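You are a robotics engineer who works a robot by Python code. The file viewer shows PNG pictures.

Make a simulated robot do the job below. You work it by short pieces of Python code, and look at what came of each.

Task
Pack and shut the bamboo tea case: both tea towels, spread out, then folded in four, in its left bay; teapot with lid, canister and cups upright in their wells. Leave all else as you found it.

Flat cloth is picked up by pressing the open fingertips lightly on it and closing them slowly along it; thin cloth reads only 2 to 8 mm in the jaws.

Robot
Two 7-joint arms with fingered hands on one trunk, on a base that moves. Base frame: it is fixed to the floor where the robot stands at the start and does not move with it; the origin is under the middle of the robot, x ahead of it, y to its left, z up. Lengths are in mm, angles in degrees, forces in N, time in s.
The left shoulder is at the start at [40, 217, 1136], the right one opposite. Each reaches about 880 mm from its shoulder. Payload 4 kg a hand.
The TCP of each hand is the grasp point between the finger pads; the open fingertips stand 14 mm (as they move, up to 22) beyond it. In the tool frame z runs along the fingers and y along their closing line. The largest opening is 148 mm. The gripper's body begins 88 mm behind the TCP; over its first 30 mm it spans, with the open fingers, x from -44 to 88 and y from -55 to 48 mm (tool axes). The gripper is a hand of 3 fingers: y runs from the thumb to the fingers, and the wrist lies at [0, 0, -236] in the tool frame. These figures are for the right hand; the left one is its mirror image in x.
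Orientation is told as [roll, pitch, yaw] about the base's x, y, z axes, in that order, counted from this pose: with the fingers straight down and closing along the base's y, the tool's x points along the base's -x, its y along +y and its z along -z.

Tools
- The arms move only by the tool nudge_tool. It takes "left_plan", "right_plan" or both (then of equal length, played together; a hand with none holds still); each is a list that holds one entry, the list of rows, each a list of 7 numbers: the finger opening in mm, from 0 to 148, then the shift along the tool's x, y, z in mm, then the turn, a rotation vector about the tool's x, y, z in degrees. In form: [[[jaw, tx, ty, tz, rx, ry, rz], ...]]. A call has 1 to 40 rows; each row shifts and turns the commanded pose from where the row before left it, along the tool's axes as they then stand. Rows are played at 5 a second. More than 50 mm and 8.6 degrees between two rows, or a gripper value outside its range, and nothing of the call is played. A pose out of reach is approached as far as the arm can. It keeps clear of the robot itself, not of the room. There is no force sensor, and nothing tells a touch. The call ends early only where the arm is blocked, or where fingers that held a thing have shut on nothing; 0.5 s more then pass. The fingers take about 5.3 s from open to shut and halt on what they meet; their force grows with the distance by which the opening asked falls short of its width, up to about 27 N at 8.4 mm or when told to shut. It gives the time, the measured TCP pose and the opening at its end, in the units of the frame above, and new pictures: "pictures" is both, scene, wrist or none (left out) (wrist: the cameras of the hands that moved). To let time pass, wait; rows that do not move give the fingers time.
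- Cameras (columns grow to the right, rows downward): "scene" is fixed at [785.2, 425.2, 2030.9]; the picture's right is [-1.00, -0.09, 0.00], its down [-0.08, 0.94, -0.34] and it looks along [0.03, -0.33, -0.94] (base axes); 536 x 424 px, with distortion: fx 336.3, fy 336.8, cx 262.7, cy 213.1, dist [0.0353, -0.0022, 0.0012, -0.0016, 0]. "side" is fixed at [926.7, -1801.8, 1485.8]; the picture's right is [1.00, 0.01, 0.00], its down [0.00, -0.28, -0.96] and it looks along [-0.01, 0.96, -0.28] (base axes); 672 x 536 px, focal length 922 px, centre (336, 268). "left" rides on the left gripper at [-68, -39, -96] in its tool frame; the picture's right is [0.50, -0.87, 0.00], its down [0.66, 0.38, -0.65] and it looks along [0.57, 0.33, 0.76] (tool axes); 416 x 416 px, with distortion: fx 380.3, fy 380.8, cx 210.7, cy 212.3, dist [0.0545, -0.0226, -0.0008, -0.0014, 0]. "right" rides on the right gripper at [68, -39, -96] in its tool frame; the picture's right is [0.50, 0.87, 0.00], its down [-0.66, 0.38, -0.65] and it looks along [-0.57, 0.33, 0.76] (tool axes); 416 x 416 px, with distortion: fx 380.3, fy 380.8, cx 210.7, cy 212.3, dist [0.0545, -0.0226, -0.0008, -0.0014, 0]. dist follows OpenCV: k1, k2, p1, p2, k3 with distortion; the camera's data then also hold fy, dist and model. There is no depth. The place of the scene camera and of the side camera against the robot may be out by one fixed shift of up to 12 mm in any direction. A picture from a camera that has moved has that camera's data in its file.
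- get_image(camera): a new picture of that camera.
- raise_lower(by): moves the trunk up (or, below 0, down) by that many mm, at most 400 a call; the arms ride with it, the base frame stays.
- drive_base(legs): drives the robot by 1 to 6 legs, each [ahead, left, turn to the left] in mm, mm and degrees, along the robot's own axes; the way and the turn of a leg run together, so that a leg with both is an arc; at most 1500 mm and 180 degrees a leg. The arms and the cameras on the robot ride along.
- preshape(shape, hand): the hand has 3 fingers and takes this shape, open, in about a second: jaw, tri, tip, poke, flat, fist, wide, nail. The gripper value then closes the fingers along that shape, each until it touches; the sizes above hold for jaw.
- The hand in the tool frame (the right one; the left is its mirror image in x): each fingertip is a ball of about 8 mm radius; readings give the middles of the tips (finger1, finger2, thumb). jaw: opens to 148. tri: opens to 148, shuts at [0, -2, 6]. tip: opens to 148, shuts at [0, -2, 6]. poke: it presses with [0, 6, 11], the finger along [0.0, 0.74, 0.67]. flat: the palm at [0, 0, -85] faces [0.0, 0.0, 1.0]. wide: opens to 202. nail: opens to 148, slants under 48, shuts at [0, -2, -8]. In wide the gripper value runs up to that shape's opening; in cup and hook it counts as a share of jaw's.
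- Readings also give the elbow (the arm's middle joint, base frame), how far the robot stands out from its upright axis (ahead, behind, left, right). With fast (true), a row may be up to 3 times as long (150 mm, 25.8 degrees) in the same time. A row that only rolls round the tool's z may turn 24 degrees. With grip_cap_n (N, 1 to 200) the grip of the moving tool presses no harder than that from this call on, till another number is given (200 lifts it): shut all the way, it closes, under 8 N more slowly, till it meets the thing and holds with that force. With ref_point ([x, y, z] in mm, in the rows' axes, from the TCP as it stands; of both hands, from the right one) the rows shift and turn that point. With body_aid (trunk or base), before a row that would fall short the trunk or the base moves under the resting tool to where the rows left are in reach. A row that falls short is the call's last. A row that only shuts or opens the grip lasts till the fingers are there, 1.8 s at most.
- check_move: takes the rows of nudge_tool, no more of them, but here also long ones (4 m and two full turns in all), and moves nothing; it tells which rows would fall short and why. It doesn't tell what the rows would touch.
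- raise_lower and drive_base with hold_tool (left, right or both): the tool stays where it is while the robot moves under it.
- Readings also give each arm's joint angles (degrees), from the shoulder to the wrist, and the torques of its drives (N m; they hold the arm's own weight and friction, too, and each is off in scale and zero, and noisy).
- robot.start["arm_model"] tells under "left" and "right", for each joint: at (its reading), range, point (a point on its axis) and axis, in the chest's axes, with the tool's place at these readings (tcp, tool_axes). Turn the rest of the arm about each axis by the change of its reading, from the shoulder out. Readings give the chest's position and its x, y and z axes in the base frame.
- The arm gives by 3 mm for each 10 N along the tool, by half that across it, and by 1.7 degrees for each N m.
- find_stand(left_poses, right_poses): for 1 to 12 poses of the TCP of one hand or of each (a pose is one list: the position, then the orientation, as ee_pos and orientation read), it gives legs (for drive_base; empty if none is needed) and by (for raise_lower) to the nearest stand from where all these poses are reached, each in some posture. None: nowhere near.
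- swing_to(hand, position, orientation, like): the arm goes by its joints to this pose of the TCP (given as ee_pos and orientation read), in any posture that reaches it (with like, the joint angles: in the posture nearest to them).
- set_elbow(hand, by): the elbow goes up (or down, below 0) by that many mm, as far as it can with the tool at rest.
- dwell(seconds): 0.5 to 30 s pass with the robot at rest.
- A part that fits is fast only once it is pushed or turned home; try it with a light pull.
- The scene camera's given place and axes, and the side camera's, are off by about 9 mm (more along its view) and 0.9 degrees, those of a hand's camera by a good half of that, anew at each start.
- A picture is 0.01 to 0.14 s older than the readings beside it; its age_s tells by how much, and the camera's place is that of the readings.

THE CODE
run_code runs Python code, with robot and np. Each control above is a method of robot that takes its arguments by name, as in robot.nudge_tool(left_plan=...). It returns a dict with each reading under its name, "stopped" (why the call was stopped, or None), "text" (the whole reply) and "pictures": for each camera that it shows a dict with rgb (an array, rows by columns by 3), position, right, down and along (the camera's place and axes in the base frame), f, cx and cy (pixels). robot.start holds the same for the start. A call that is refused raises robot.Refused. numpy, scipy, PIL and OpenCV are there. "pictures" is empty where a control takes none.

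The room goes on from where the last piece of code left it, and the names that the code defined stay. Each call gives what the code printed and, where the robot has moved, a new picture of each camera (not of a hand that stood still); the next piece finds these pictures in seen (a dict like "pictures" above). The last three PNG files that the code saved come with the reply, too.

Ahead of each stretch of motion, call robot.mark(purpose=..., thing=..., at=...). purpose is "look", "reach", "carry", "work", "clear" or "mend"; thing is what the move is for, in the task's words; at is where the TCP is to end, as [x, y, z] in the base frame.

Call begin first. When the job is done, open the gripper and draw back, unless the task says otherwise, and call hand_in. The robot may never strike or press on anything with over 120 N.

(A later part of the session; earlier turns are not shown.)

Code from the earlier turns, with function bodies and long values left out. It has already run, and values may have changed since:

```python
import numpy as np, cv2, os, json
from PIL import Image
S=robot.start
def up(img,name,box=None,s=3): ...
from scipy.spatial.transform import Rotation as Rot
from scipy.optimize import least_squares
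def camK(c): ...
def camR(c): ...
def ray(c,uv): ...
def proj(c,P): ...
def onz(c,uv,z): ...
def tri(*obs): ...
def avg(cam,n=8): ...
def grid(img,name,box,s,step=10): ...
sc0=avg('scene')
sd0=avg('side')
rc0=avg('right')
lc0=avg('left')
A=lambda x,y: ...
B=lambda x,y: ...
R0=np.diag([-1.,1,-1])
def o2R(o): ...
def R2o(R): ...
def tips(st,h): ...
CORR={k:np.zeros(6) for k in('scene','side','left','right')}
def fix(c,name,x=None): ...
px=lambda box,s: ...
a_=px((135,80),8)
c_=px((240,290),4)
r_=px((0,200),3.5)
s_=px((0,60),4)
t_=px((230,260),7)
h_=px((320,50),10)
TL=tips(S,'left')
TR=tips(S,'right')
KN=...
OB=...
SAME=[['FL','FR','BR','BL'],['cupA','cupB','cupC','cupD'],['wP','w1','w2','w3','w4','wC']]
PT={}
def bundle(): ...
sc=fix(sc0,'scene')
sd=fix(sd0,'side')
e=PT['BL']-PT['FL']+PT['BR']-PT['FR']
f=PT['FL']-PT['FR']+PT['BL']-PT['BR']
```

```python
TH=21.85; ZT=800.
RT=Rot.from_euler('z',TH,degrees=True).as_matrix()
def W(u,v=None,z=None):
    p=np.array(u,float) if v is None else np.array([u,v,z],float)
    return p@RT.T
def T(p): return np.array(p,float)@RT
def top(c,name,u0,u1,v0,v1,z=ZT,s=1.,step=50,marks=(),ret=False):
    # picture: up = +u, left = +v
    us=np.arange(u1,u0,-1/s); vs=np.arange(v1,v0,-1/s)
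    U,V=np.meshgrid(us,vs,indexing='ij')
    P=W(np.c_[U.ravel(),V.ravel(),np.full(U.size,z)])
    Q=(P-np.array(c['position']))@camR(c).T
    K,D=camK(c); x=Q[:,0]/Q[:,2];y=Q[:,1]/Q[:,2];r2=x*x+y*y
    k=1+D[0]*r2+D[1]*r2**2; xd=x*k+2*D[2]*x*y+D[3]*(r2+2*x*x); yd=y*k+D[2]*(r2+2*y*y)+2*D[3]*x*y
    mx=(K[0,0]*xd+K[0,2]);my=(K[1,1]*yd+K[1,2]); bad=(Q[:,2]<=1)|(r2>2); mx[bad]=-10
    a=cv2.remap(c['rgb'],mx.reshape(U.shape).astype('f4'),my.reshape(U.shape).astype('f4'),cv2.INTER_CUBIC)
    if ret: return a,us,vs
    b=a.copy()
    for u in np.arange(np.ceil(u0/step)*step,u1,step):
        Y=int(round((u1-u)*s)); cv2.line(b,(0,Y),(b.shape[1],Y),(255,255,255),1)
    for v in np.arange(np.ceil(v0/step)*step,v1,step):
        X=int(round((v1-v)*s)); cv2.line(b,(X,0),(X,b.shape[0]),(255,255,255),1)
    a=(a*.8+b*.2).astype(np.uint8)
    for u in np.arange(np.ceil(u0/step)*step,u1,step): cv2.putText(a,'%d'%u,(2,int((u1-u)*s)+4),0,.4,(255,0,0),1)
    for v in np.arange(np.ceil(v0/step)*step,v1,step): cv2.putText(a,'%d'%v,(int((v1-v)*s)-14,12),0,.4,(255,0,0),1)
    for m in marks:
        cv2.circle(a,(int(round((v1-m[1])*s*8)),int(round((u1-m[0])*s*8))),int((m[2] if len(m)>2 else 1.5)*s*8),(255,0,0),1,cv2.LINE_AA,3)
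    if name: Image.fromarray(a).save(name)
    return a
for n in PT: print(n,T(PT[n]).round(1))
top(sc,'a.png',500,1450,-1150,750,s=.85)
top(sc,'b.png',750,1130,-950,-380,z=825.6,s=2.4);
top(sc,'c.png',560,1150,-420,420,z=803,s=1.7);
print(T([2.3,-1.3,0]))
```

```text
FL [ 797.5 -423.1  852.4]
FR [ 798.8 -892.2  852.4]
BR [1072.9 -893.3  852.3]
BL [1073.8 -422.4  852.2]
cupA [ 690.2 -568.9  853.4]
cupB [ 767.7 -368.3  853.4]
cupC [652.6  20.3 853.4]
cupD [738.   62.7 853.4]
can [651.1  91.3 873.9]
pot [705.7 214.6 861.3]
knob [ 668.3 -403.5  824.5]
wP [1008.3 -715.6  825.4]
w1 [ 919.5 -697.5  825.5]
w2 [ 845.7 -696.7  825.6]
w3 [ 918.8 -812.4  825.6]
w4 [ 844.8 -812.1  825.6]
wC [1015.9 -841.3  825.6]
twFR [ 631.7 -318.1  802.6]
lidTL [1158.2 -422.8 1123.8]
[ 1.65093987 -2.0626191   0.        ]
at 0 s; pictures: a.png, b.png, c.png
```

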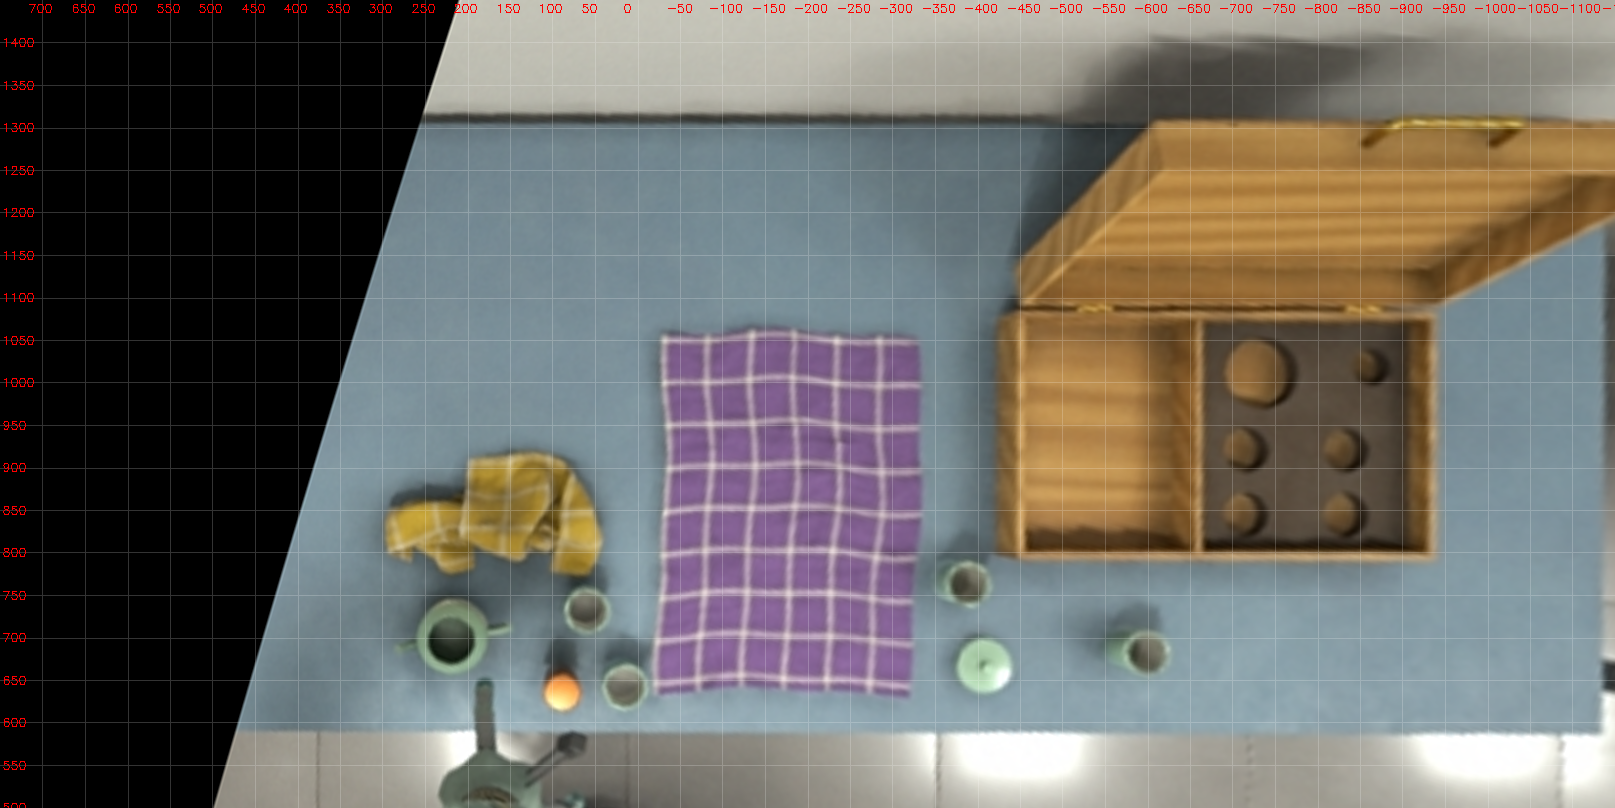

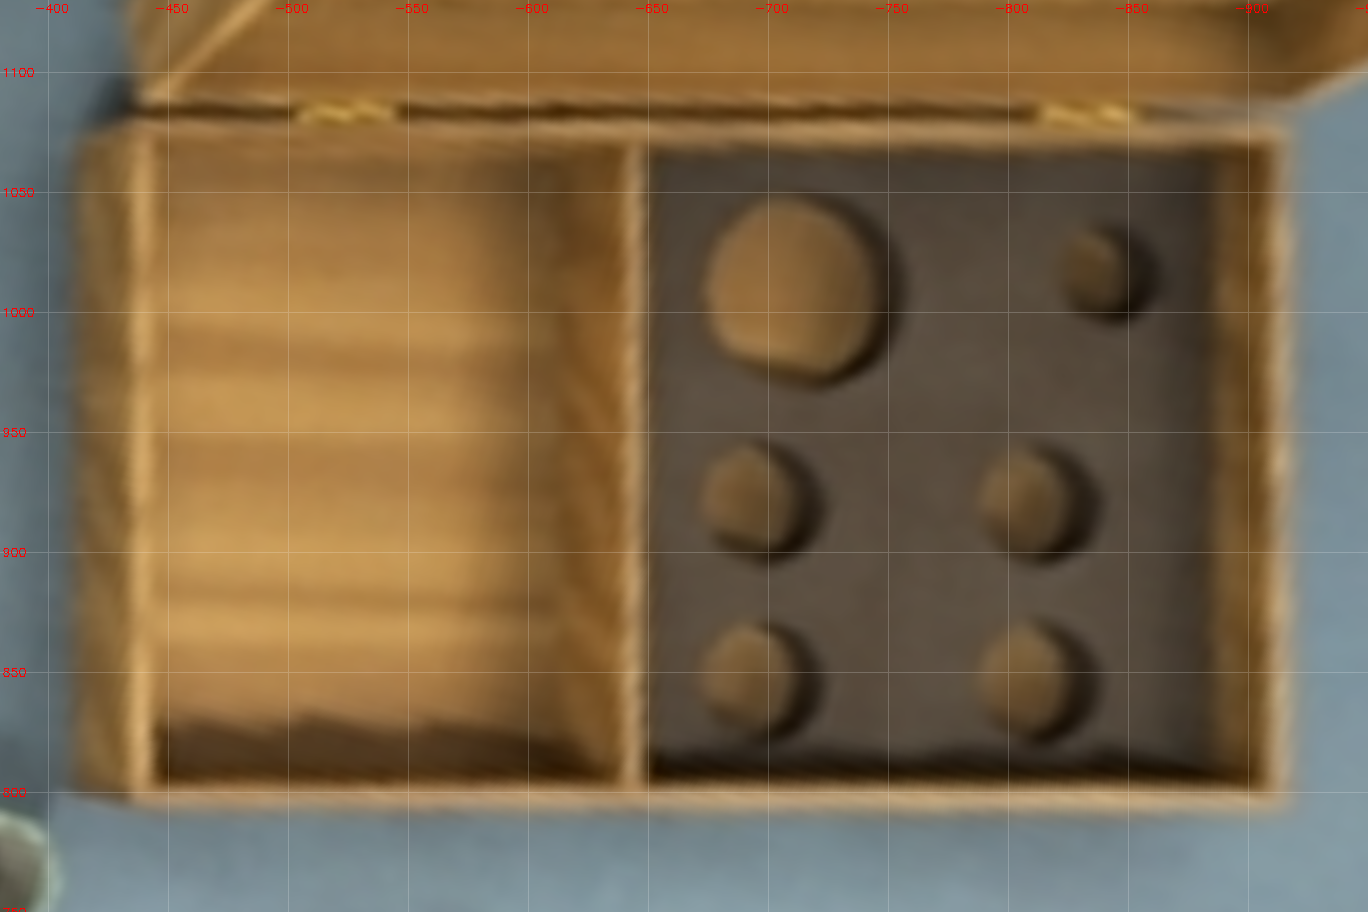

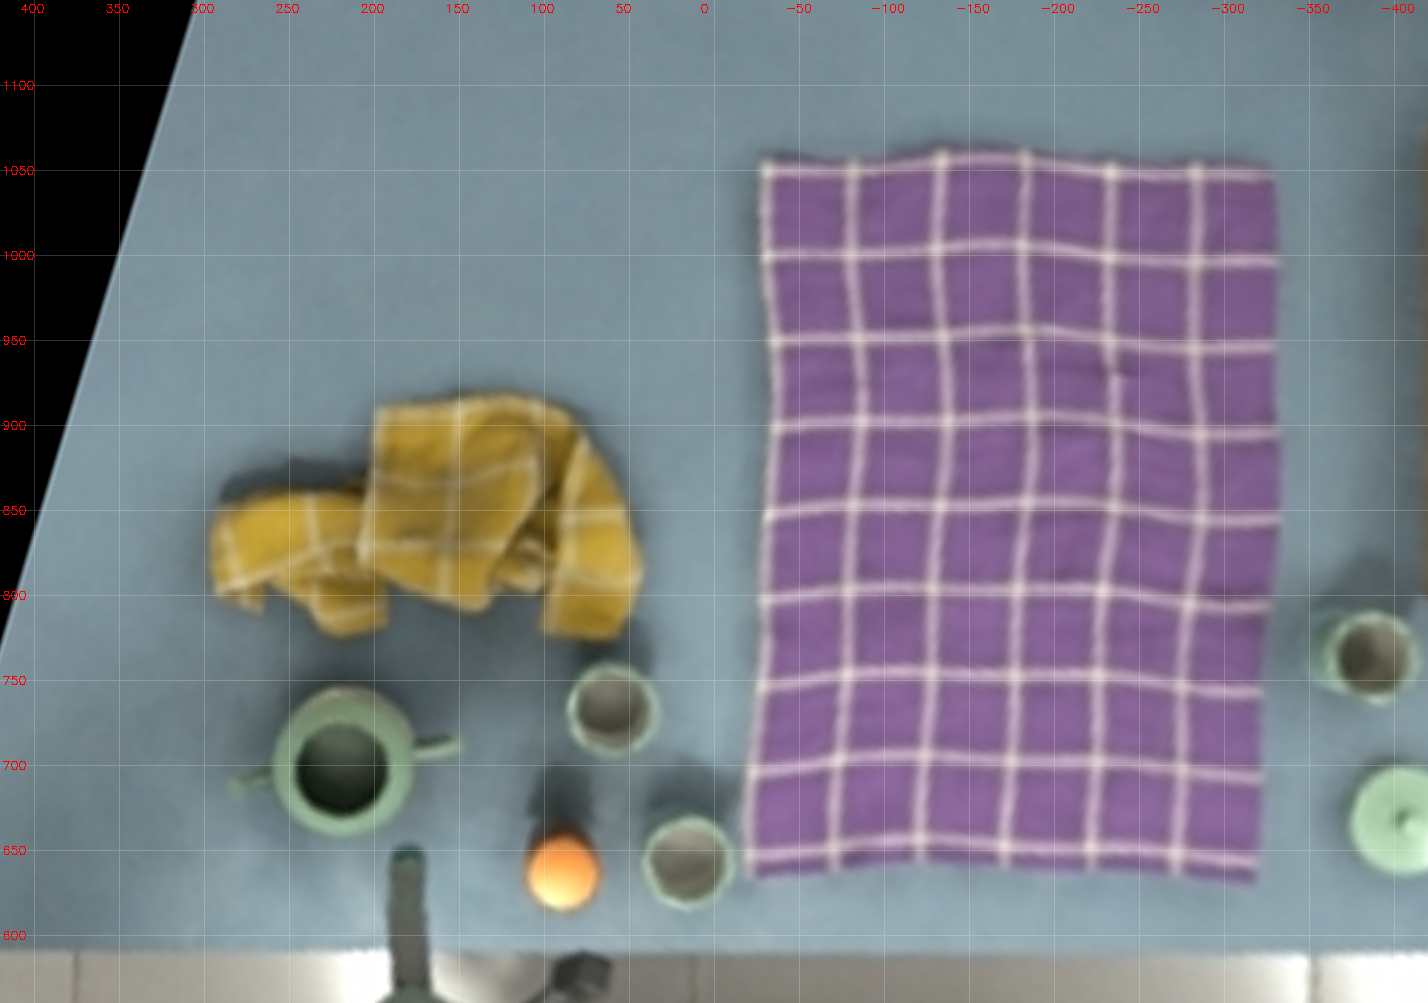

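```python
grid(sd0['rgb'],'a.png',(0,100,200,536),2.6,20)
grid(sc0['rgb'],'b.png',(330,120,536,340),5,20)
for uv in [(20,232),(26,300),(35,380),(42,450),(50,520),(2,185)]:
    d=ray(sd,uv); o=sd['position']; dh=d[:2]/np.linalg.norm(d[:2]); t=-(o[:2]@dh); p=o+d*t/np.linalg.norm(d[:2]); print(uv,p.round(0),np.linalg.norm(p[:2]).round(0),np.degrees(np.arctan2(p[1],p[0])).round(0))
AM=S['arm_model']
for h in AM:
    p=np.array(AM[h]['point']); print(np.linalg.norm(p[3]-p[1]),np.linalg.norm(p[5]-p[3]),np.linalg.norm(p[5]-np.array(AM[h]['tcp'])))
print(proj(sc,[[0,0,0],[0,0,200],[0,0,800],[280,0,200],[200,0,800],[150,0,800]]))
```

```text
(20, 232) [222.  83. 993.] 237.0 21.0
(26, 300) [221.  83. 841.] 236.0 21.0
(35, 380) [223.  83. 653.] 238.0 20.0
(42, 450) [224.  83. 479.] 239.0 20.0
(50, 520) [226.  84. 297.] 241.0 20.0
(2, 185) [ 197.   76. 1096.] 211.0 21.0
366.48051789965587 279.4112023523752 235.70545178251604
366.4900953641176 279.42240425563585 235.60615441876723
[[393.38588538 270.82228622]
 [407.0397412  264.25840526]
 [472.48958737 233.0141928 ]
 [355.57594396 259.38930254]
 [418.68560272 228.161999  ]
 [432.02644561 229.36298808]]
at 0 s; pictures: a.png, b.png
```

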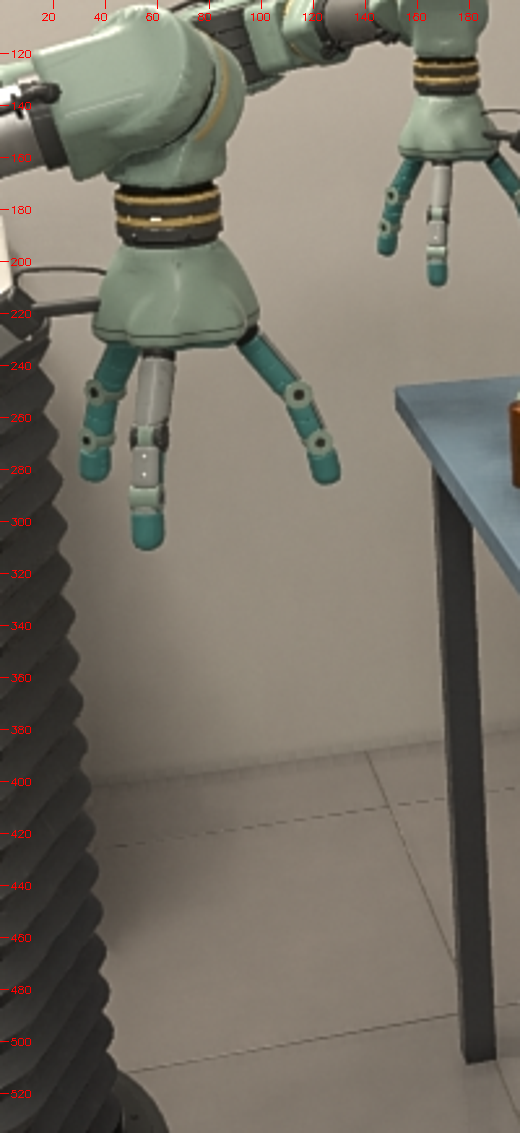

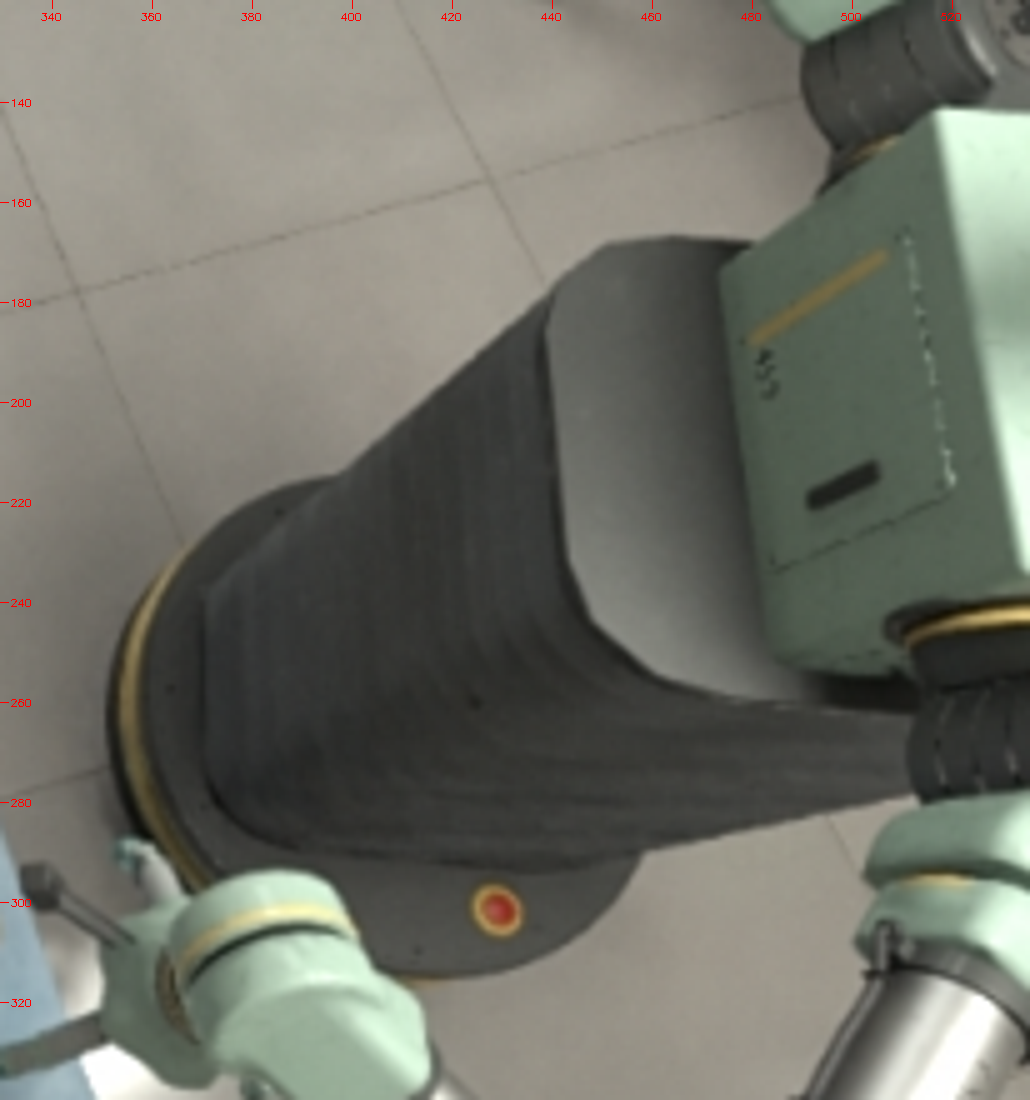

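```python
q=px((330,120),5)
for z in (990,1010): print(z,[onz(sc,q(*p),z)[:2].round(0).tolist() for p in [(548,320),(565,560),(590,622),(655,677),(740,698),(600,245),(680,236)]])
for z in (200,250): print(z,[onz(sc,q(*p),z)[:2].round(0).tolist() for p in [(205,600),(205,770),(235,825),(300,850),(107,720)]])
def fk(h,q,full=False):
    m=AM[h]; R=np.eye(3); t=np.zeros(3); pts=[]; axs=[]
    for i in range(7):
        p=np.array(m['point'][i]); a=np.array(m['axis'][i]); a=a/np.linalg.norm(a)
        pts.append(R@p+t); axs.append(R@a)
        Ri=Rot.from_rotvec(a*np.radians(q[i]-m['at'][i])).as_matrix()
        t=R@(p-Ri@p)+t; R=R@Ri
    P=R@np.array(m['tcp'])+t; RR=R@np.array(m['tool_axes']).T
    return (P,RR,np.array(pts),np.array(axs)) if full else (P,RR)
def ik(h,P,R,q0,it=60):
    rg=np.array(AM[h]['range']); q=np.array(q0,float)
    for i in range(it):
        p,r,pts,ax=fk(h,q,True)
        e=np.r_[P-p,200*Rot.from_matrix(R@r.T).as_rotvec()]
        if np.linalg.norm(e)<.2: break
        J=np.r_[np.cross(ax,p-pts).T,200*ax.T]
        lim=((q<=rg[:,0]+1.01)|(q>=rg[:,1]-1.01))
        dq=np.degrees(J.T@np.linalg.solve(J@J.T+100*np.eye(6),e))
        bl=lim&(np.sign(dq)==np.sign(q-rg.mean(1)))
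        if bl.any():
            J[:,bl]=0; dq=np.degrees(J.T@np.linalg.solve(J@J.T+100*np.eye(6),e))
        q=np.clip(q+dq*min(1,15/np.abs(dq).max()),rg[:,0]+1,rg[:,1]-1)
    return q,np.linalg.norm(e)
for h in ('left','right'):
    for yaw in range(-180,180,30):
        q=np.array(AM[h]['at']); p0,r0=fk(h,q)
        tgt=np.array([520,150 if h=='left' else -150,-300.])
        for s in np.linspace(0,1,12): q,e=ik(h,p0+(tgt-p0)*s,o2R([0,0,yaw*s]),q)
        print(h,yaw,q.round(0),round(e,1))
```

```text
990 [[209.0, -98.0], [213.0, 72.0], [201.0, 112.0], [164.0, 144.0], [114.0, 153.0], [168.0, -159.0], [114.0, -171.0]]
1010 [[219.0, -88.0], [223.0, 80.0], [212.0, 119.0], [176.0, 150.0], [126.0, 158.0], [180.0, -147.0], [126.0, -159.0]]
200 [[195.0, -121.0], [199.0, 71.0], [169.0, 127.0], [100.0, 146.0], [305.0, 26.0]]
250 [[211.0, -106.0], [215.0, 81.0], [185.0, 135.0], [119.0, 154.0], [318.0, 37.0]]
left -180 [ 115.   18. -146.  114. -121.   43. -171.] 72.4
left -150 [ 122.   14. -146.  102.  -86.   36. -171.] 72.7
left -120 [  99.   27. -118.   92. -104.   78. -171.] 0.2
left -90 [  84.   31.  -93.   92. -127.  101. -150.] 0.0
left -60 [  82.   31.  -89.   92. -130.  105. -122.] 0.0
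left -30 [  79.   31.  -85.   92. -134.  109.  -94.] 0.0
left 0 [  76.   31.  -81.   92. -139.  113.  -67.] 0.0
left 30 [  73.   30.  -76.   92. -144.  118.  -40.] 0.0
left 60 [  70.   29.  -71.   92. -149.  123.  -14.] 0.0
left 90 [  67.   28.  -66.   92. -156.  129.   11.] 0.0
left 120 [  65.   27.  -62.   92. -163.  134.   36.] 0.0
left 150 [  64.   27.  -61.   92. -163.  135.   66.] 0.0
right -180 [  81.   -1.  -26.    3. -163.  127.  171.] 245.7
right -150 [  81.   -4.  -58.    3. -163.  130.  171.] 142.7
right -120 [  72.   17.  -61.   54. -163.  147.  171.] 92.2
right -90 [  65.   25.  -58.   83. -163.  139.  171.] 31.1
right -60 [  74.   30.  -78.   92. -142.  116.  171.] 0.1
right -30 [  78.   31.  -83.   92. -136.  111.  145.] 0.0
right 0 [  80.   31.  -87.   92. -132.  107.  117.] 0.0
right 30 [  83.   31.  -91.   92. -129.  103.   89.] 0.0
right 60 [  85.   31.  -95.   92. -125.  100.   61.] 0.0
right 90 [  87.   31.  -98.   92. -122.   97.   32.] 0.0
right 120 [  89.   30. -101.   92. -119.   94.    4.] 0.0
right 150 [  91.   30. -104.   92. -117.   91.  -25.] 0.0
at 0 s; pictures: none, as the robot has not moved
```

```python
def RW(yaw,tilt=0,tdir=0):
    # tool orientation in table axes: yaw about z, then fingers lean 'tilt' deg toward table azimuth tdir
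    ax=np.array([np.sin(np.radians(tdir)),-np.cos(np.radians(tdir)),0])
    return Rot.from_rotvec(ax*np.radians(tilt)).as_matrix()@Rot.from_euler('z',yaw,degrees=True).as_matrix()@R0
def test(h,stand,poses,zc=1135,q0=None,pr=True):
    u0,v0,ph=stand; Rb=Rot.from_euler('z',ph,degrees=True).as_matrix()
    q=np.array(AM[h]['at'] if q0 is None else q0); out=[]
    for P,R in poses:
        p=Rb.T@(np.array(P)-[u0,v0,zc]); r=Rb.T@R
        p0,r0=fk(h,q); rv=Rot.from_matrix(r@r0.T).as_rotvec()
        for s in np.linspace(.1,1,8): q,e=ik(h,p0+(p-p0)*s,Rot.from_rotvec(rv*s).as_matrix()@r0,q,25)
        out.append(e)
        if pr: print(h,np.round(P),q.round(0),round(e,1))
    return out
for st in [(350,-380,0),(340,-330,8)]:
    print(st)
    test('left',st,[((840,-55,815),RW(90)),((840,-55,1050),RW(90)),((660,-55,825),RW(90)),((660,-177,900),RW(0)),((660,-177,815),RW(-90)),((660,-177,1030),RW(-90)),((850,-450,1000),RW(-90)),((850,-590,830),RW(-90,15,-30))])
    test('right',st,[((840,-300,815),RW(90)),((840,-300,1050),RW(90)),((660,-300,825),RW(90)),((835,-177,815),RW(90)),((835,-177,1030),RW(90)),((1020,-450,1000),RW(90,15,0)),((1020,-590,830),RW(90,15,0))])
top(sc,'a.png',770,1110,-680,-390,z=852.3,s=3,step=20);
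for y in (0,): print(T(onz(sc,A(853,897),802)),T(onz(sc,A(455,1005),802)))
```

```text
(350, -380, 0)
left [840 -55 815] [  62.   51.  -65.   97. -145.  117.    2.] 0.0
left [ 840  -55 1050] [  98.   51.  -75.   93. -141.  145.  -14.] 0.0
left [660 -55 825] [  47.   71.  -57.  137. -143.  114.   23.] 0.0
left [ 660 -177  900] [  77.   50.  -74.  143. -134.  125.  -42.] 0.0
left [ 660 -177  815] [  79.   50.  -98.  140. -139.  102. -121.] 0.0
left [ 660 -177 1030] [ 107.   50.  -81.  137. -106.  120. -131.] 0.0
left [ 850 -450 1000] [ 103.    0.  -91.   73. -114.  113. -144.] 0.0
left [ 850 -590  830] [  82.  -16.  -95.   65. -134.   89. -123.] 0.0
right [ 840 -300  815] [  84.   -1.  -97.   75. -124.   98.   47.] 0.1
right [ 840 -300 1050] [ 109.   -2.  -91.   70. -111.  117.   34.] 0.0
right [ 660 -300  825] [  82.   -0.  -98.  113. -132.  104.   82.] 0.0
right [ 835 -177  815] [  79.  -22.  -90.   47. -132.  103.   37.] 4.3
right [ 835 -177 1030] [ 106.  -22.  -90.   45. -114.  116.   29.] 7.4
right [1020 -450 1000] [ 101.   10.  -95.   55. -121.  100.   15.] 0.0
right [1020 -590  830] [  84.   27.  -94.   64. -125.   83.   16.] 0.0
(340, -330, 8)
left [840 -55 815] [  67.   34.  -67.   89. -152.  122.   -0.] 0.0
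left [ 840  -55 1050] [  97.   33.  -74.   84. -143.  144.  -12.] 0.0
left [660 -55 825] [  55.   50.  -63.  131. -154.  130.   19.] 0.0
left [ 660 -177  900] [  80.   31.  -79.  133. -136.  125.  -41.] 0.0
left [ 660 -177  815] [  84.   31. -102.  131. -134.   99. -118.] 0.0
left [ 660 -177 1030] [ 108.   32.  -84.  127. -106.  114. -129.] 0.0
left [ 850 -450 1000] [ 105.  -22.  -96.   46. -108.  112. -158.] 0.0
left [ 850 -590  830] [  81.  -22.  -97.   59. -129.   78. -120.] 61.9
right [ 840 -300  815] [  84.   17.  -97.   89. -125.   98.   51.] 0.0
right [ 840 -300 1050] [ 109.   16.  -92.   85. -111.  117.   38.] 0.0
right [ 660 -300  825] [  82.   15.  -97.  125. -135.  105.   86.] 0.0
right [ 835 -177  815] [  84.   -3.  -97.   68. -123.   98.   50.] 0.0
right [ 835 -177 1030] [ 106.   -3.  -92.   65. -112.  115.   38.] 0.0
right [1020 -450 1000] [ 103.   28.  -98.   68. -120.   99.   18.] 0.0
right [1020 -590  830] [  85.   43.  -97.   71. -122.   80.   16.] 0.0
[633.8678577  -16.40333796 802.        ] [1053.48946624  -29.55735645  802.        ]
at 0 s; pictures: a.png
```

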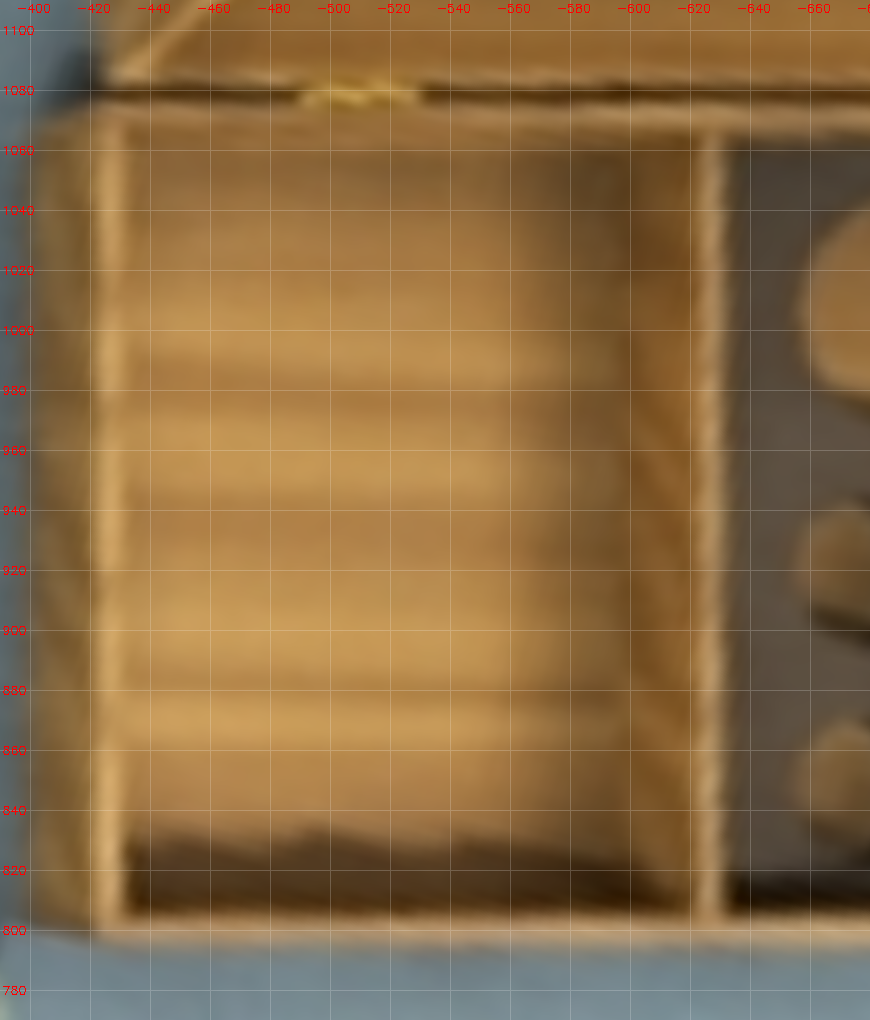

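```python
ST=dict(S); CMD={}; LOG=[]
def sync(r=None,hands=('left','right')):
    r=ST if r is None else r
    for h in hands: CMD[h]=[T(r[h+'_ee_pos']),RT.T@o2R(r[h+'_orientation']),CMD[h][2] if h in CMD else r[h+'_width']]
def base():
    x,y,hd=ST['robot x, y, heading']; p=T([x,y,0]); return p[0],p[1],hd-TH
def upd(r,pr=True):
    ST.update({k:v for k,v in r.items() if k!='pictures'}); LOG.append(r)
    if pr: rep()
def rep():
    print('t',ST['t'],'stopped',ST['stopped'],'base',np.round(base(),1),'chest z',ST['chest position'][2])
    for h in('left','right'):
        P=T(ST[h+'_ee_pos']); R=RT.T@o2R(ST[h+'_orientation'])
        print(h,P.round(1),R2o(R).round(1),'w',ST[h+'_width'],'err',(P-CMD[h][0]).round(1) if h in CMD else '','q',ST[h+'_joint angles'])
def leg(u,v,ph,b=None):
    u0,v0,p0=base() if b is None else b
    th=np.radians(ph-p0); D=np.array([u-u0,v-v0]); a=-np.radians(p0)-th/2
    k=1 if abs(th)<1e-6 else (th/2)/np.sin(th/2)
    d=k*np.array([[np.cos(a),-np.sin(a)],[np.sin(a),np.cos(a)]])@D
    return [float(d[0]),float(d[1]),float(ph-p0)]
def drive(*goals,**k):
    b=base(); L=[]
    for g in goals: L.append(leg(*g,b=b)); b=g
    r=robot.drive_base(legs=L,**k); upd(r,False); sync(); rep(); return r
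def mark(p,thing,at): robot.mark(purpose=p,thing=thing,at=[float(x) for x in W(at)])
sync()
print(leg(315,-260,0))
mark('reach','purple tea towel',(838,-60,815))
r=drive((315,-260,0)); print(r['text'])
```

```text
[358.9151276948327, -194.75296963713285, 21.950000000000003]
t 3.6 stopped None base [ 3.114e+02 -2.563e+02  1.000e-01] chest z 1135.3
left [ 810.6  115.4 1011.6] [-0.   0.1  0. ] w 148.0 err [0. 0. 0.] q [101.3, 57.2, -85.8, 92.5, -130.1, 129.9, -100.6]
right [ 804.6 -696.9 1047.5] [ 0.1  0.1 -0.2] w 148.0 err [0. 0. 0.] q [113.9, 60.7, -98.3, 83.9, -126.9, 130.3, 66.5]
t: 3.6
left_ee_pos: [709.4, 408.8, 1011.6]
left_orientation: [0.0, 0.1, 21.9]
left_width: 148.0
left_shape: jaw
left_fingertips: [[-70.2, 40.9, 5.8], [71.0, 40.8, 5.8], [0.1, -81.7, 6.2]]
left_joint angles: [101.3, 57.2, -85.8, 92.5, -130.1, 129.9, -100.6]
left_joint torques: [14.28, -2.6, 4.78, -1.16, 0.02, 0.01, -0.05]
left_elbow: [437.0, 445.0, 1182.0]
right_ee_pos: [1006.2, -347.4, 1047.5]
right_orientation: [0.1, 0.1, 21.7]
right_width: 148.0
right_shape: jaw
right_fingertips: [[71.1, 41.1, 5.8], [-71.5, 40.6, 6.9], [0.0, -82.2, 6.1]]
right_joint angles: [113.9, 60.7, -98.3, 83.9, -126.9, 130.3, 66.5]
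right_joint torques: [12.95, -8.08, 5.39, -0.12, 0.13, -0.11, 0.04]
right_elbow: [792.0, -520.0, 1215.0]
trunk travel left (down, up): [-307.0, 199.0]
robot x, y, heading: [384.4, -122.0, 22.0]
stands out: [590.0, 280.0, 580.0, 590.0]
chest position: [390.4, -120.1, 1135.3]
chest axes: [[0.9281, 0.3723, -0.0038], [-0.3723, 0.9281, 0.0001], [0.0035, 0.0013, 1.0]]
at 4 s; pictures: scene, right, left, side
```

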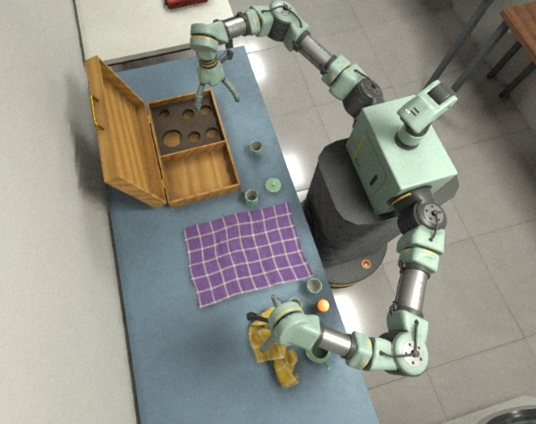

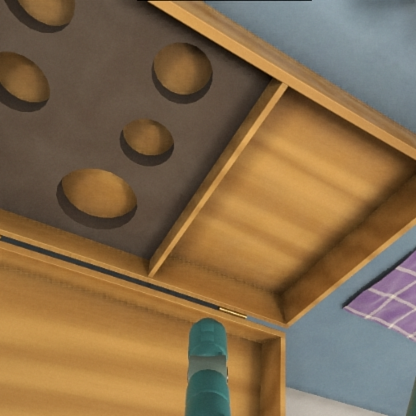

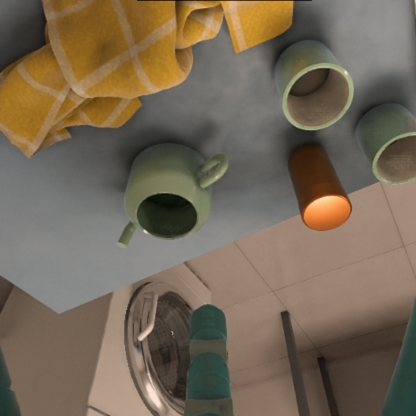

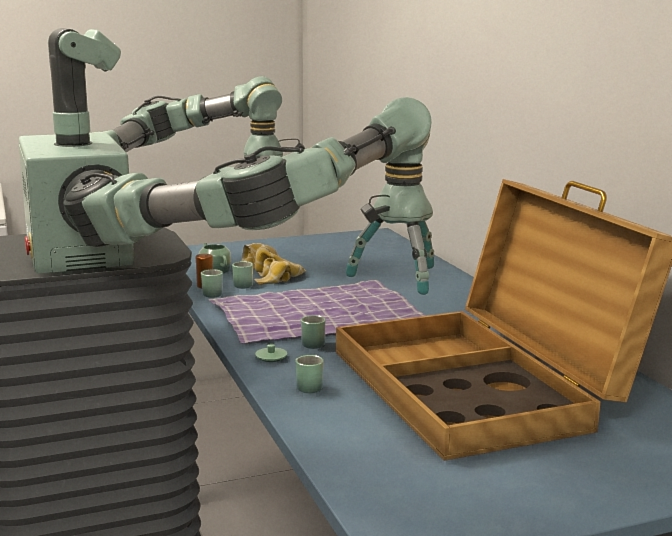

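```python
sc1=avg('scene'); sd1=avg('side'); rc1=avg('right',4); lc1=avg('left',4)
def over(c,cn,name,pts,box=None,s=3,circles=()):
    c=fix(c,cn); box=box or (0,0,c['rgb'].shape[1],c['rgb'].shape[0])
    im=Image.fromarray(c['rgb']).crop(box); a=np.array(im.resize((int(im.width*s),int(im.height*s)),Image.BICUBIC))
    f=lambda uv:((uv-np.array(box[:2])+.5)*s-.5)
    for p in pts:
        if (np.array(p)-c['position'])@c['along']<10: continue
        x,y=f(proj(c,p)); 
        if abs(x)+abs(y)<1e4: cv2.drawMarker(a,(int(round(x)),int(round(y))),(255,0,0),cv2.MARKER_CROSS,9,1)
    for p,r in circles:
        t=np.linspace(0,2*np.pi,40); P=np.array(p)+r*np.c_[np.cos(t),np.sin(t),0*t]
        for x,y in f(proj(c,P)):
            if abs(x)+abs(y)<1e4: cv2.circle(a,(int(round(x)),int(round(y))),1,(255,0,0),-1)
    Image.fromarray(a).save(name)
over(rc1,'right','a.png',list(PT.values())+list(tips(ST,'right')),s=3)
over(lc1,'left','b.png',list(PT.values())+list(tips(ST,'left')),s=3)
over(sd1,'side','c.png',list(tips(ST,'right')),(320,180,470,320),7)
```

```text
at 4 s; pictures: a.png, b.png, c.png
```

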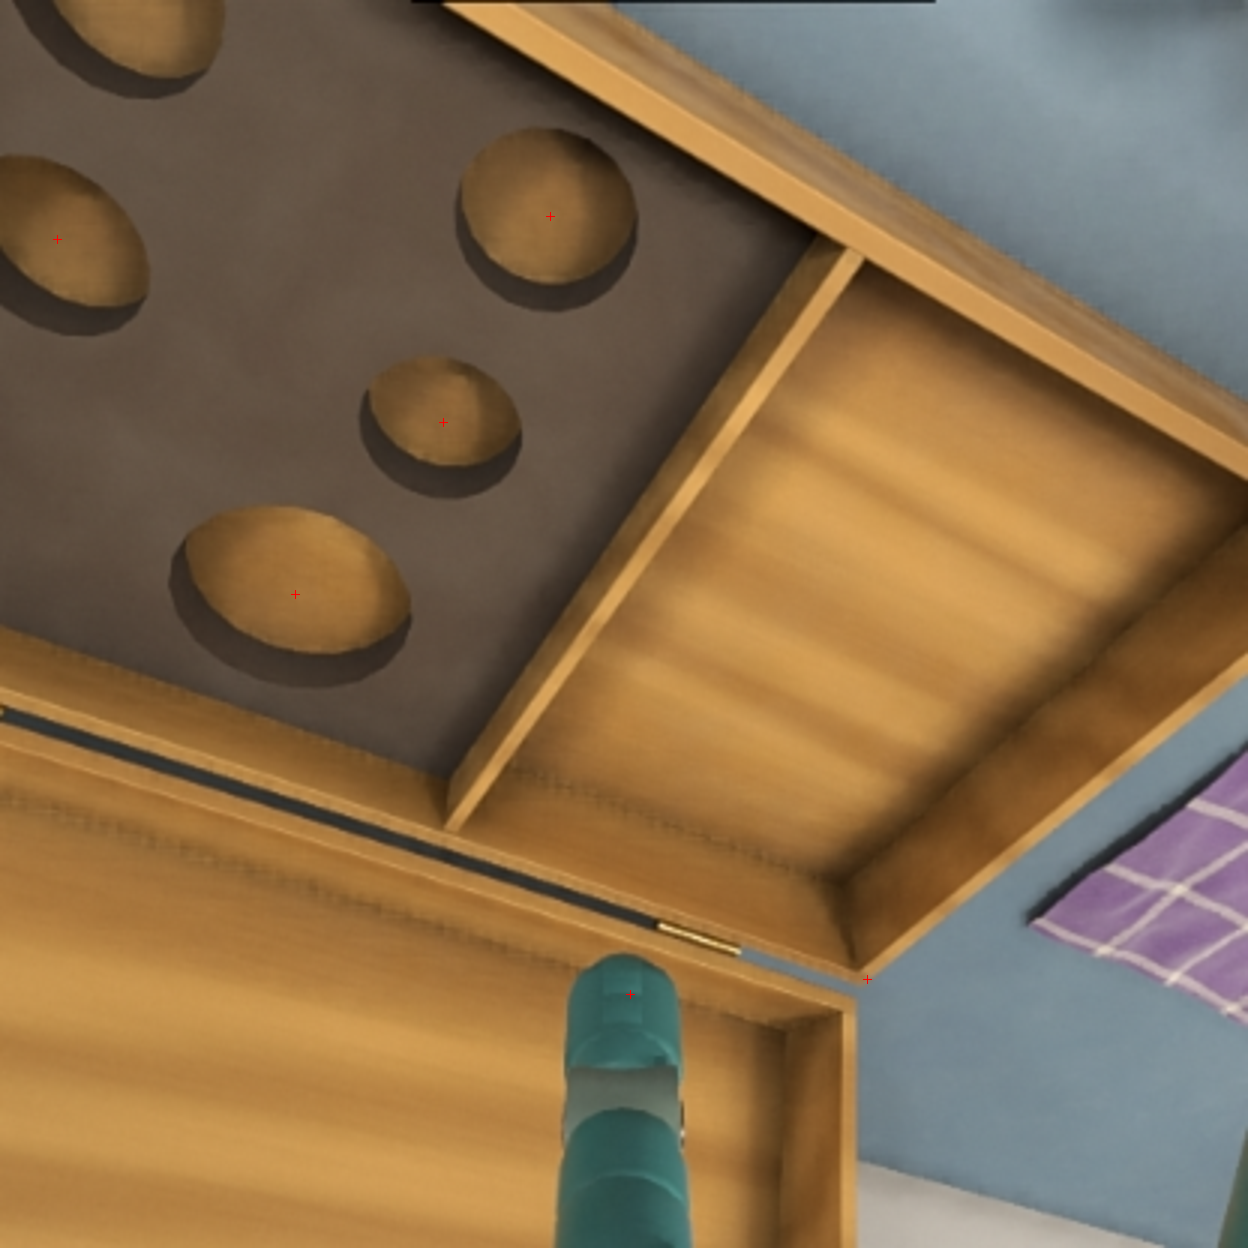

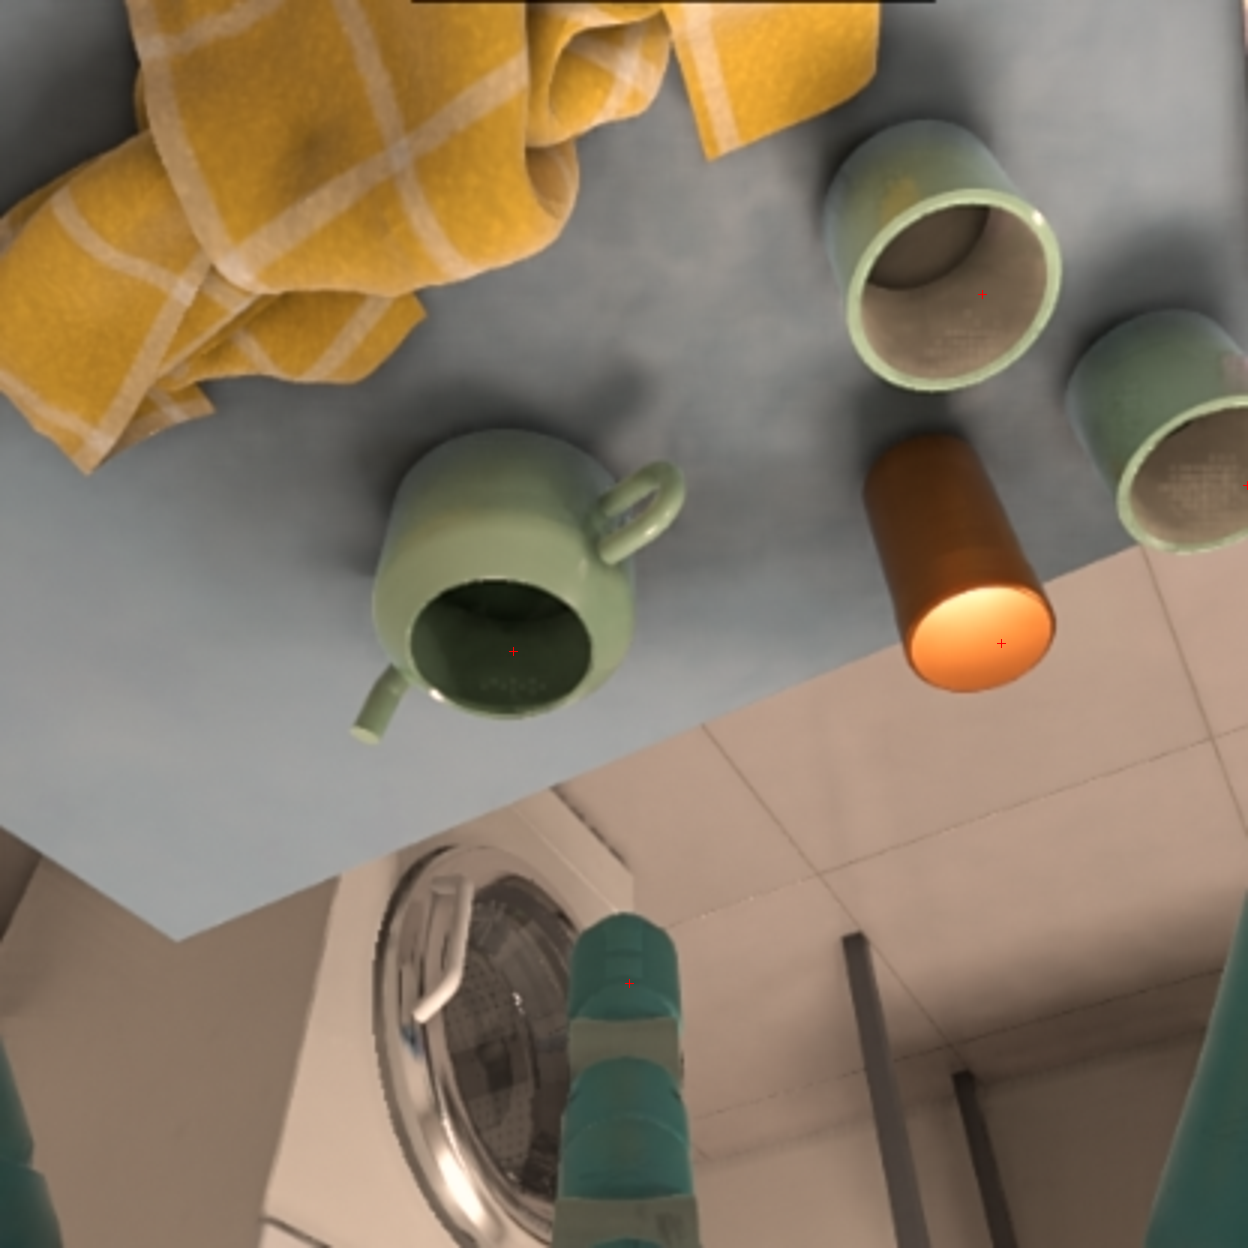

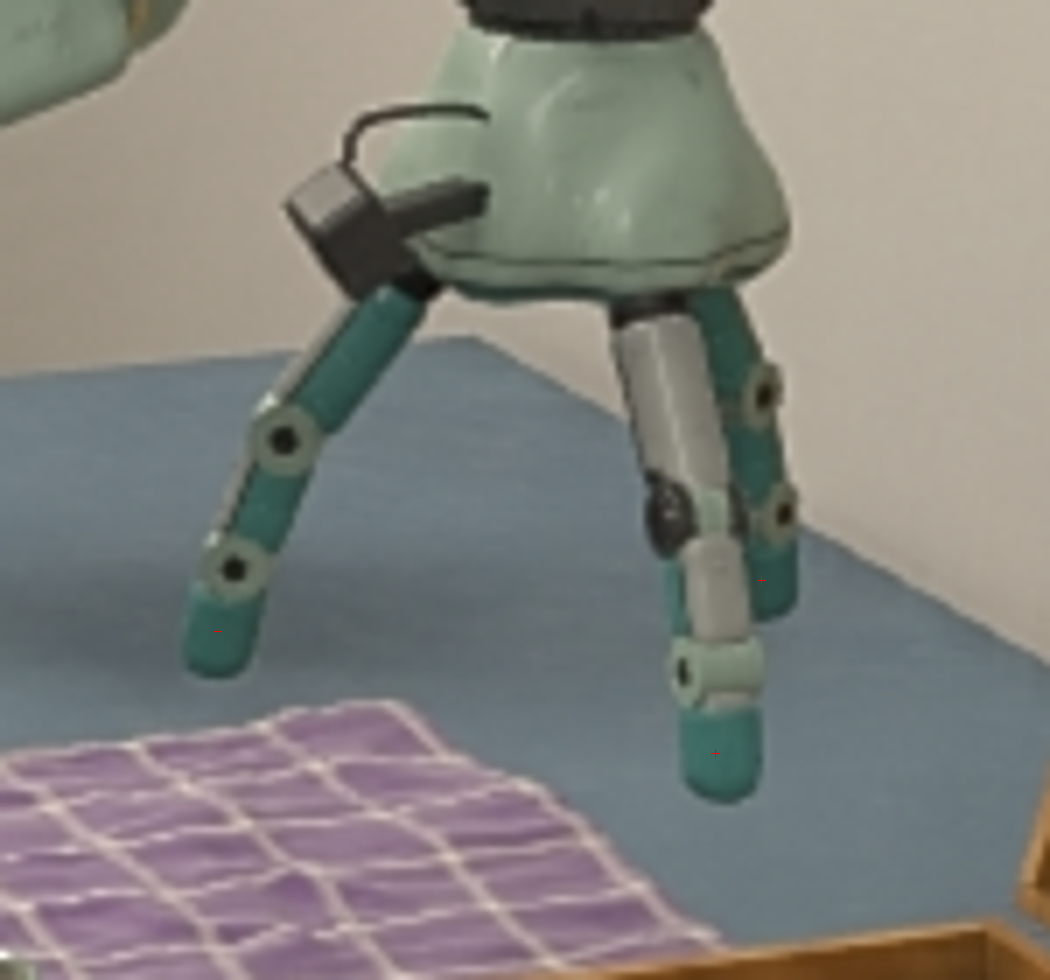

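```python
f3=px((0,0),3)
def cen(c,cn,pts,z):
    cc=fix(c,cn); P=onz(cc,np.array([f3(*p) for p in pts]),z)[:,:2]
    A_=np.c_[2*P,np.ones(len(P))]; s=np.linalg.lstsq(A_,(P**2).sum(1),rcond=None)[0]
    r=np.sqrt(s[2]+s[0]**2+s[1]**2); print(T([s[0],s[1],z]).round(1),round(2*r,1),(np.linalg.norm(P-s[:2],axis=1)-r).round(1))
    return tuple(proj(cc,[s[0],s[1],z]))
OB['w2'].append(('right',rc1,cen(rc1,'right',[(456,215),(545,128),(637,222),(552,311),(482,155),(612,288)],825.6)))
OB['w1'].append(('right',rc1,cen(rc1,'right',[(360,420),(435,356),(522,433),(448,498),(385,472),(498,380)],825.6)))
OB['wP'].append(('right',rc1,cen(rc1,'right',[(169,580),(275,506),(411,613),(305,688),(205,650),(370,540)],825.6)))
OB['w3'].append(('right',rc1,cen(rc1,'right',[(20,156),(150,275),(85,336),(0,303),(110,200)],825.6),1.))
OB['BL'].append(('right',rc1,f3(863,982)))
OB['cupD'].append(('left',lc1,cen(lc1,'left',[(845,305),(965,189),(1061,272),(935,392),(880,228),(1020,357)],853.4)))
OB['cupC'].append(('left',lc1,cen(lc1,'left',[(1116,497),(1247,395),(1185,553),(1160,427),(1135,537)],853.4),1.5))
OB['can'].append(('left',lc1,cen(lc1,'left',[(911,650),(990,586),(1051,625),(970,690)],873.9),1.))
OB['pot'].append(('left',lc1,cen(lc1,'left',[(411,642),(495,580),(592,650),(510,714)],861.3)))
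OB['twBR']=[('right',rc1,f3(1030,921)),('scene',sc0,A(397,729),.6)]
OB['y1']=[('left',lc1,f3(710,160)),('scene',sc0,t_(391,434)),('side',sd0,s_(1034,897),1.5)]
OB['y2']=[('left',lc1,f3(88,474)),('scene',sc0,t_(475,862),.7)]
OB['y3']=[('left',lc1,f3(426,315)),('scene',sc0,t_(442,624),.7)]
OB['y4']=[('left',lc1,f3(214,410)),('scene',sc0,t_(478,792),.7)]
OB['y5']=[('left',lc1,f3(238,288)),('scene',sc0,t_(381,683),.7)]
TR=tips(ST,'right'); g_=px((320,180),7)
KN+=[('side',sd1,g_(220,637),TR[0],.7),('side',sd1,g_(721,760),TR[2],.7)]
bundle()
for n in PT: print(n,T(PT[n]).round(1))
sc=fix(sc0,'scene'); sd=fix(sd0,'side')
for k,(a,b) in {'FRbot':((None),c_(820,679)),'FLbot':(None,c_(386,246)),'BRbot':(None,c_(1430,568))}.items():
    p=PT[k[:2]]; zs=np.arange(780,830,.25); e=np.linalg.norm(proj(sd,np.c_[np.tile(p[:2],(len(zs),1)),zs])-b,axis=1); print(k,zs[e.argmin()],e.min())
top(sc,'c.png',600,1100,-380,20,z=803,s=2.4,step=20);
```

```text
[ 848.3 -696.1  825.6] 50.3 [ 0.1  0.2 -0.2 -0.1 -0.3  0.2]
[ 922.3 -696.5  825.6] 50.7 [ 0.  -0.2 -0.2  0.1 -0.1  0.3]
[1012.4 -715.3  825.6] 82.7 [ 0.  -0.3  0.1 -0.3  0.3  0.2]
[ 922.9 -812.6  825.6] 50.2 [ 0.3  0.4 -0.  -0.1 -0.6]
[741.   69.2 853.4] 49.2 [-0.1 -0.1 -0.1 -0.   0.2  0.1]
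[659.2  27.1 853.4] 48.1 [ 0.2 -0.   0.1 -0.  -0.2]
[654.9  95.6 873.9] 37.0 [-0.1  0.1 -0.1  0.1]
[707.4 217.1 861.3] 51.5 [ 0.1 -0.1  0.1 -0.1]
cost 28.034544979721538 196 3.217963698229331
scene [14.09 17.11 -6.53 -0.34 -0.41  0.24]
side [-1.9   1.29  3.12  0.11  0.5   0.5 ]
left [ 2.46  1.24 -6.72 -0.07 -0.17 -0.42]
right [ 1.56 -4.77 -2.85  0.03 -0.03 -0.95]
FL [ 797.9 -421.6  853.3]
FR [ 799.3 -890.6  853.3]
BR [1073.7 -891.3  853.3]
BL [1074.5 -421.8  853.2]
cupA [ 690.6 -567.6  853.9]
cupB [ 768.2 -366.5  853.9]
cupC [653.2  21.  853.8]
cupD [738.8  63.9 853.8]
can [651.2  91.6 874.7]
pot [705.8 215.1 861.8]
knob [ 668.6 -402.   824.8]
wP [1009.2 -714.1  826.5]
w1 [ 919.9 -695.7  826.6]
w2 [ 846.3 -695.3  826.7]
w3 [ 919.6 -810.7  826.6]
w4 [ 845.4 -810.5  826.6]
wC [1016.5 -839.9  826.6]
twFR [ 631.7 -316.6  803. ]
lidTL [1158.  -420.8 1125.2]
twBR [1049.5 -328.5  804.3]
y1 [778.  104.7 798.7]
y2 [802.2 289.2 839.6]
y3 [783.  193.4 805.7]
y4 [789.9 267.  805. ]
y5 [826.  206.5 857.5]
FRbot 800.0 1.3133547607826939
FLbot 801.5 0.08920297939958582
BRbot 799.75 0.5063707738392809
at 4 s; pictures: c.png
```

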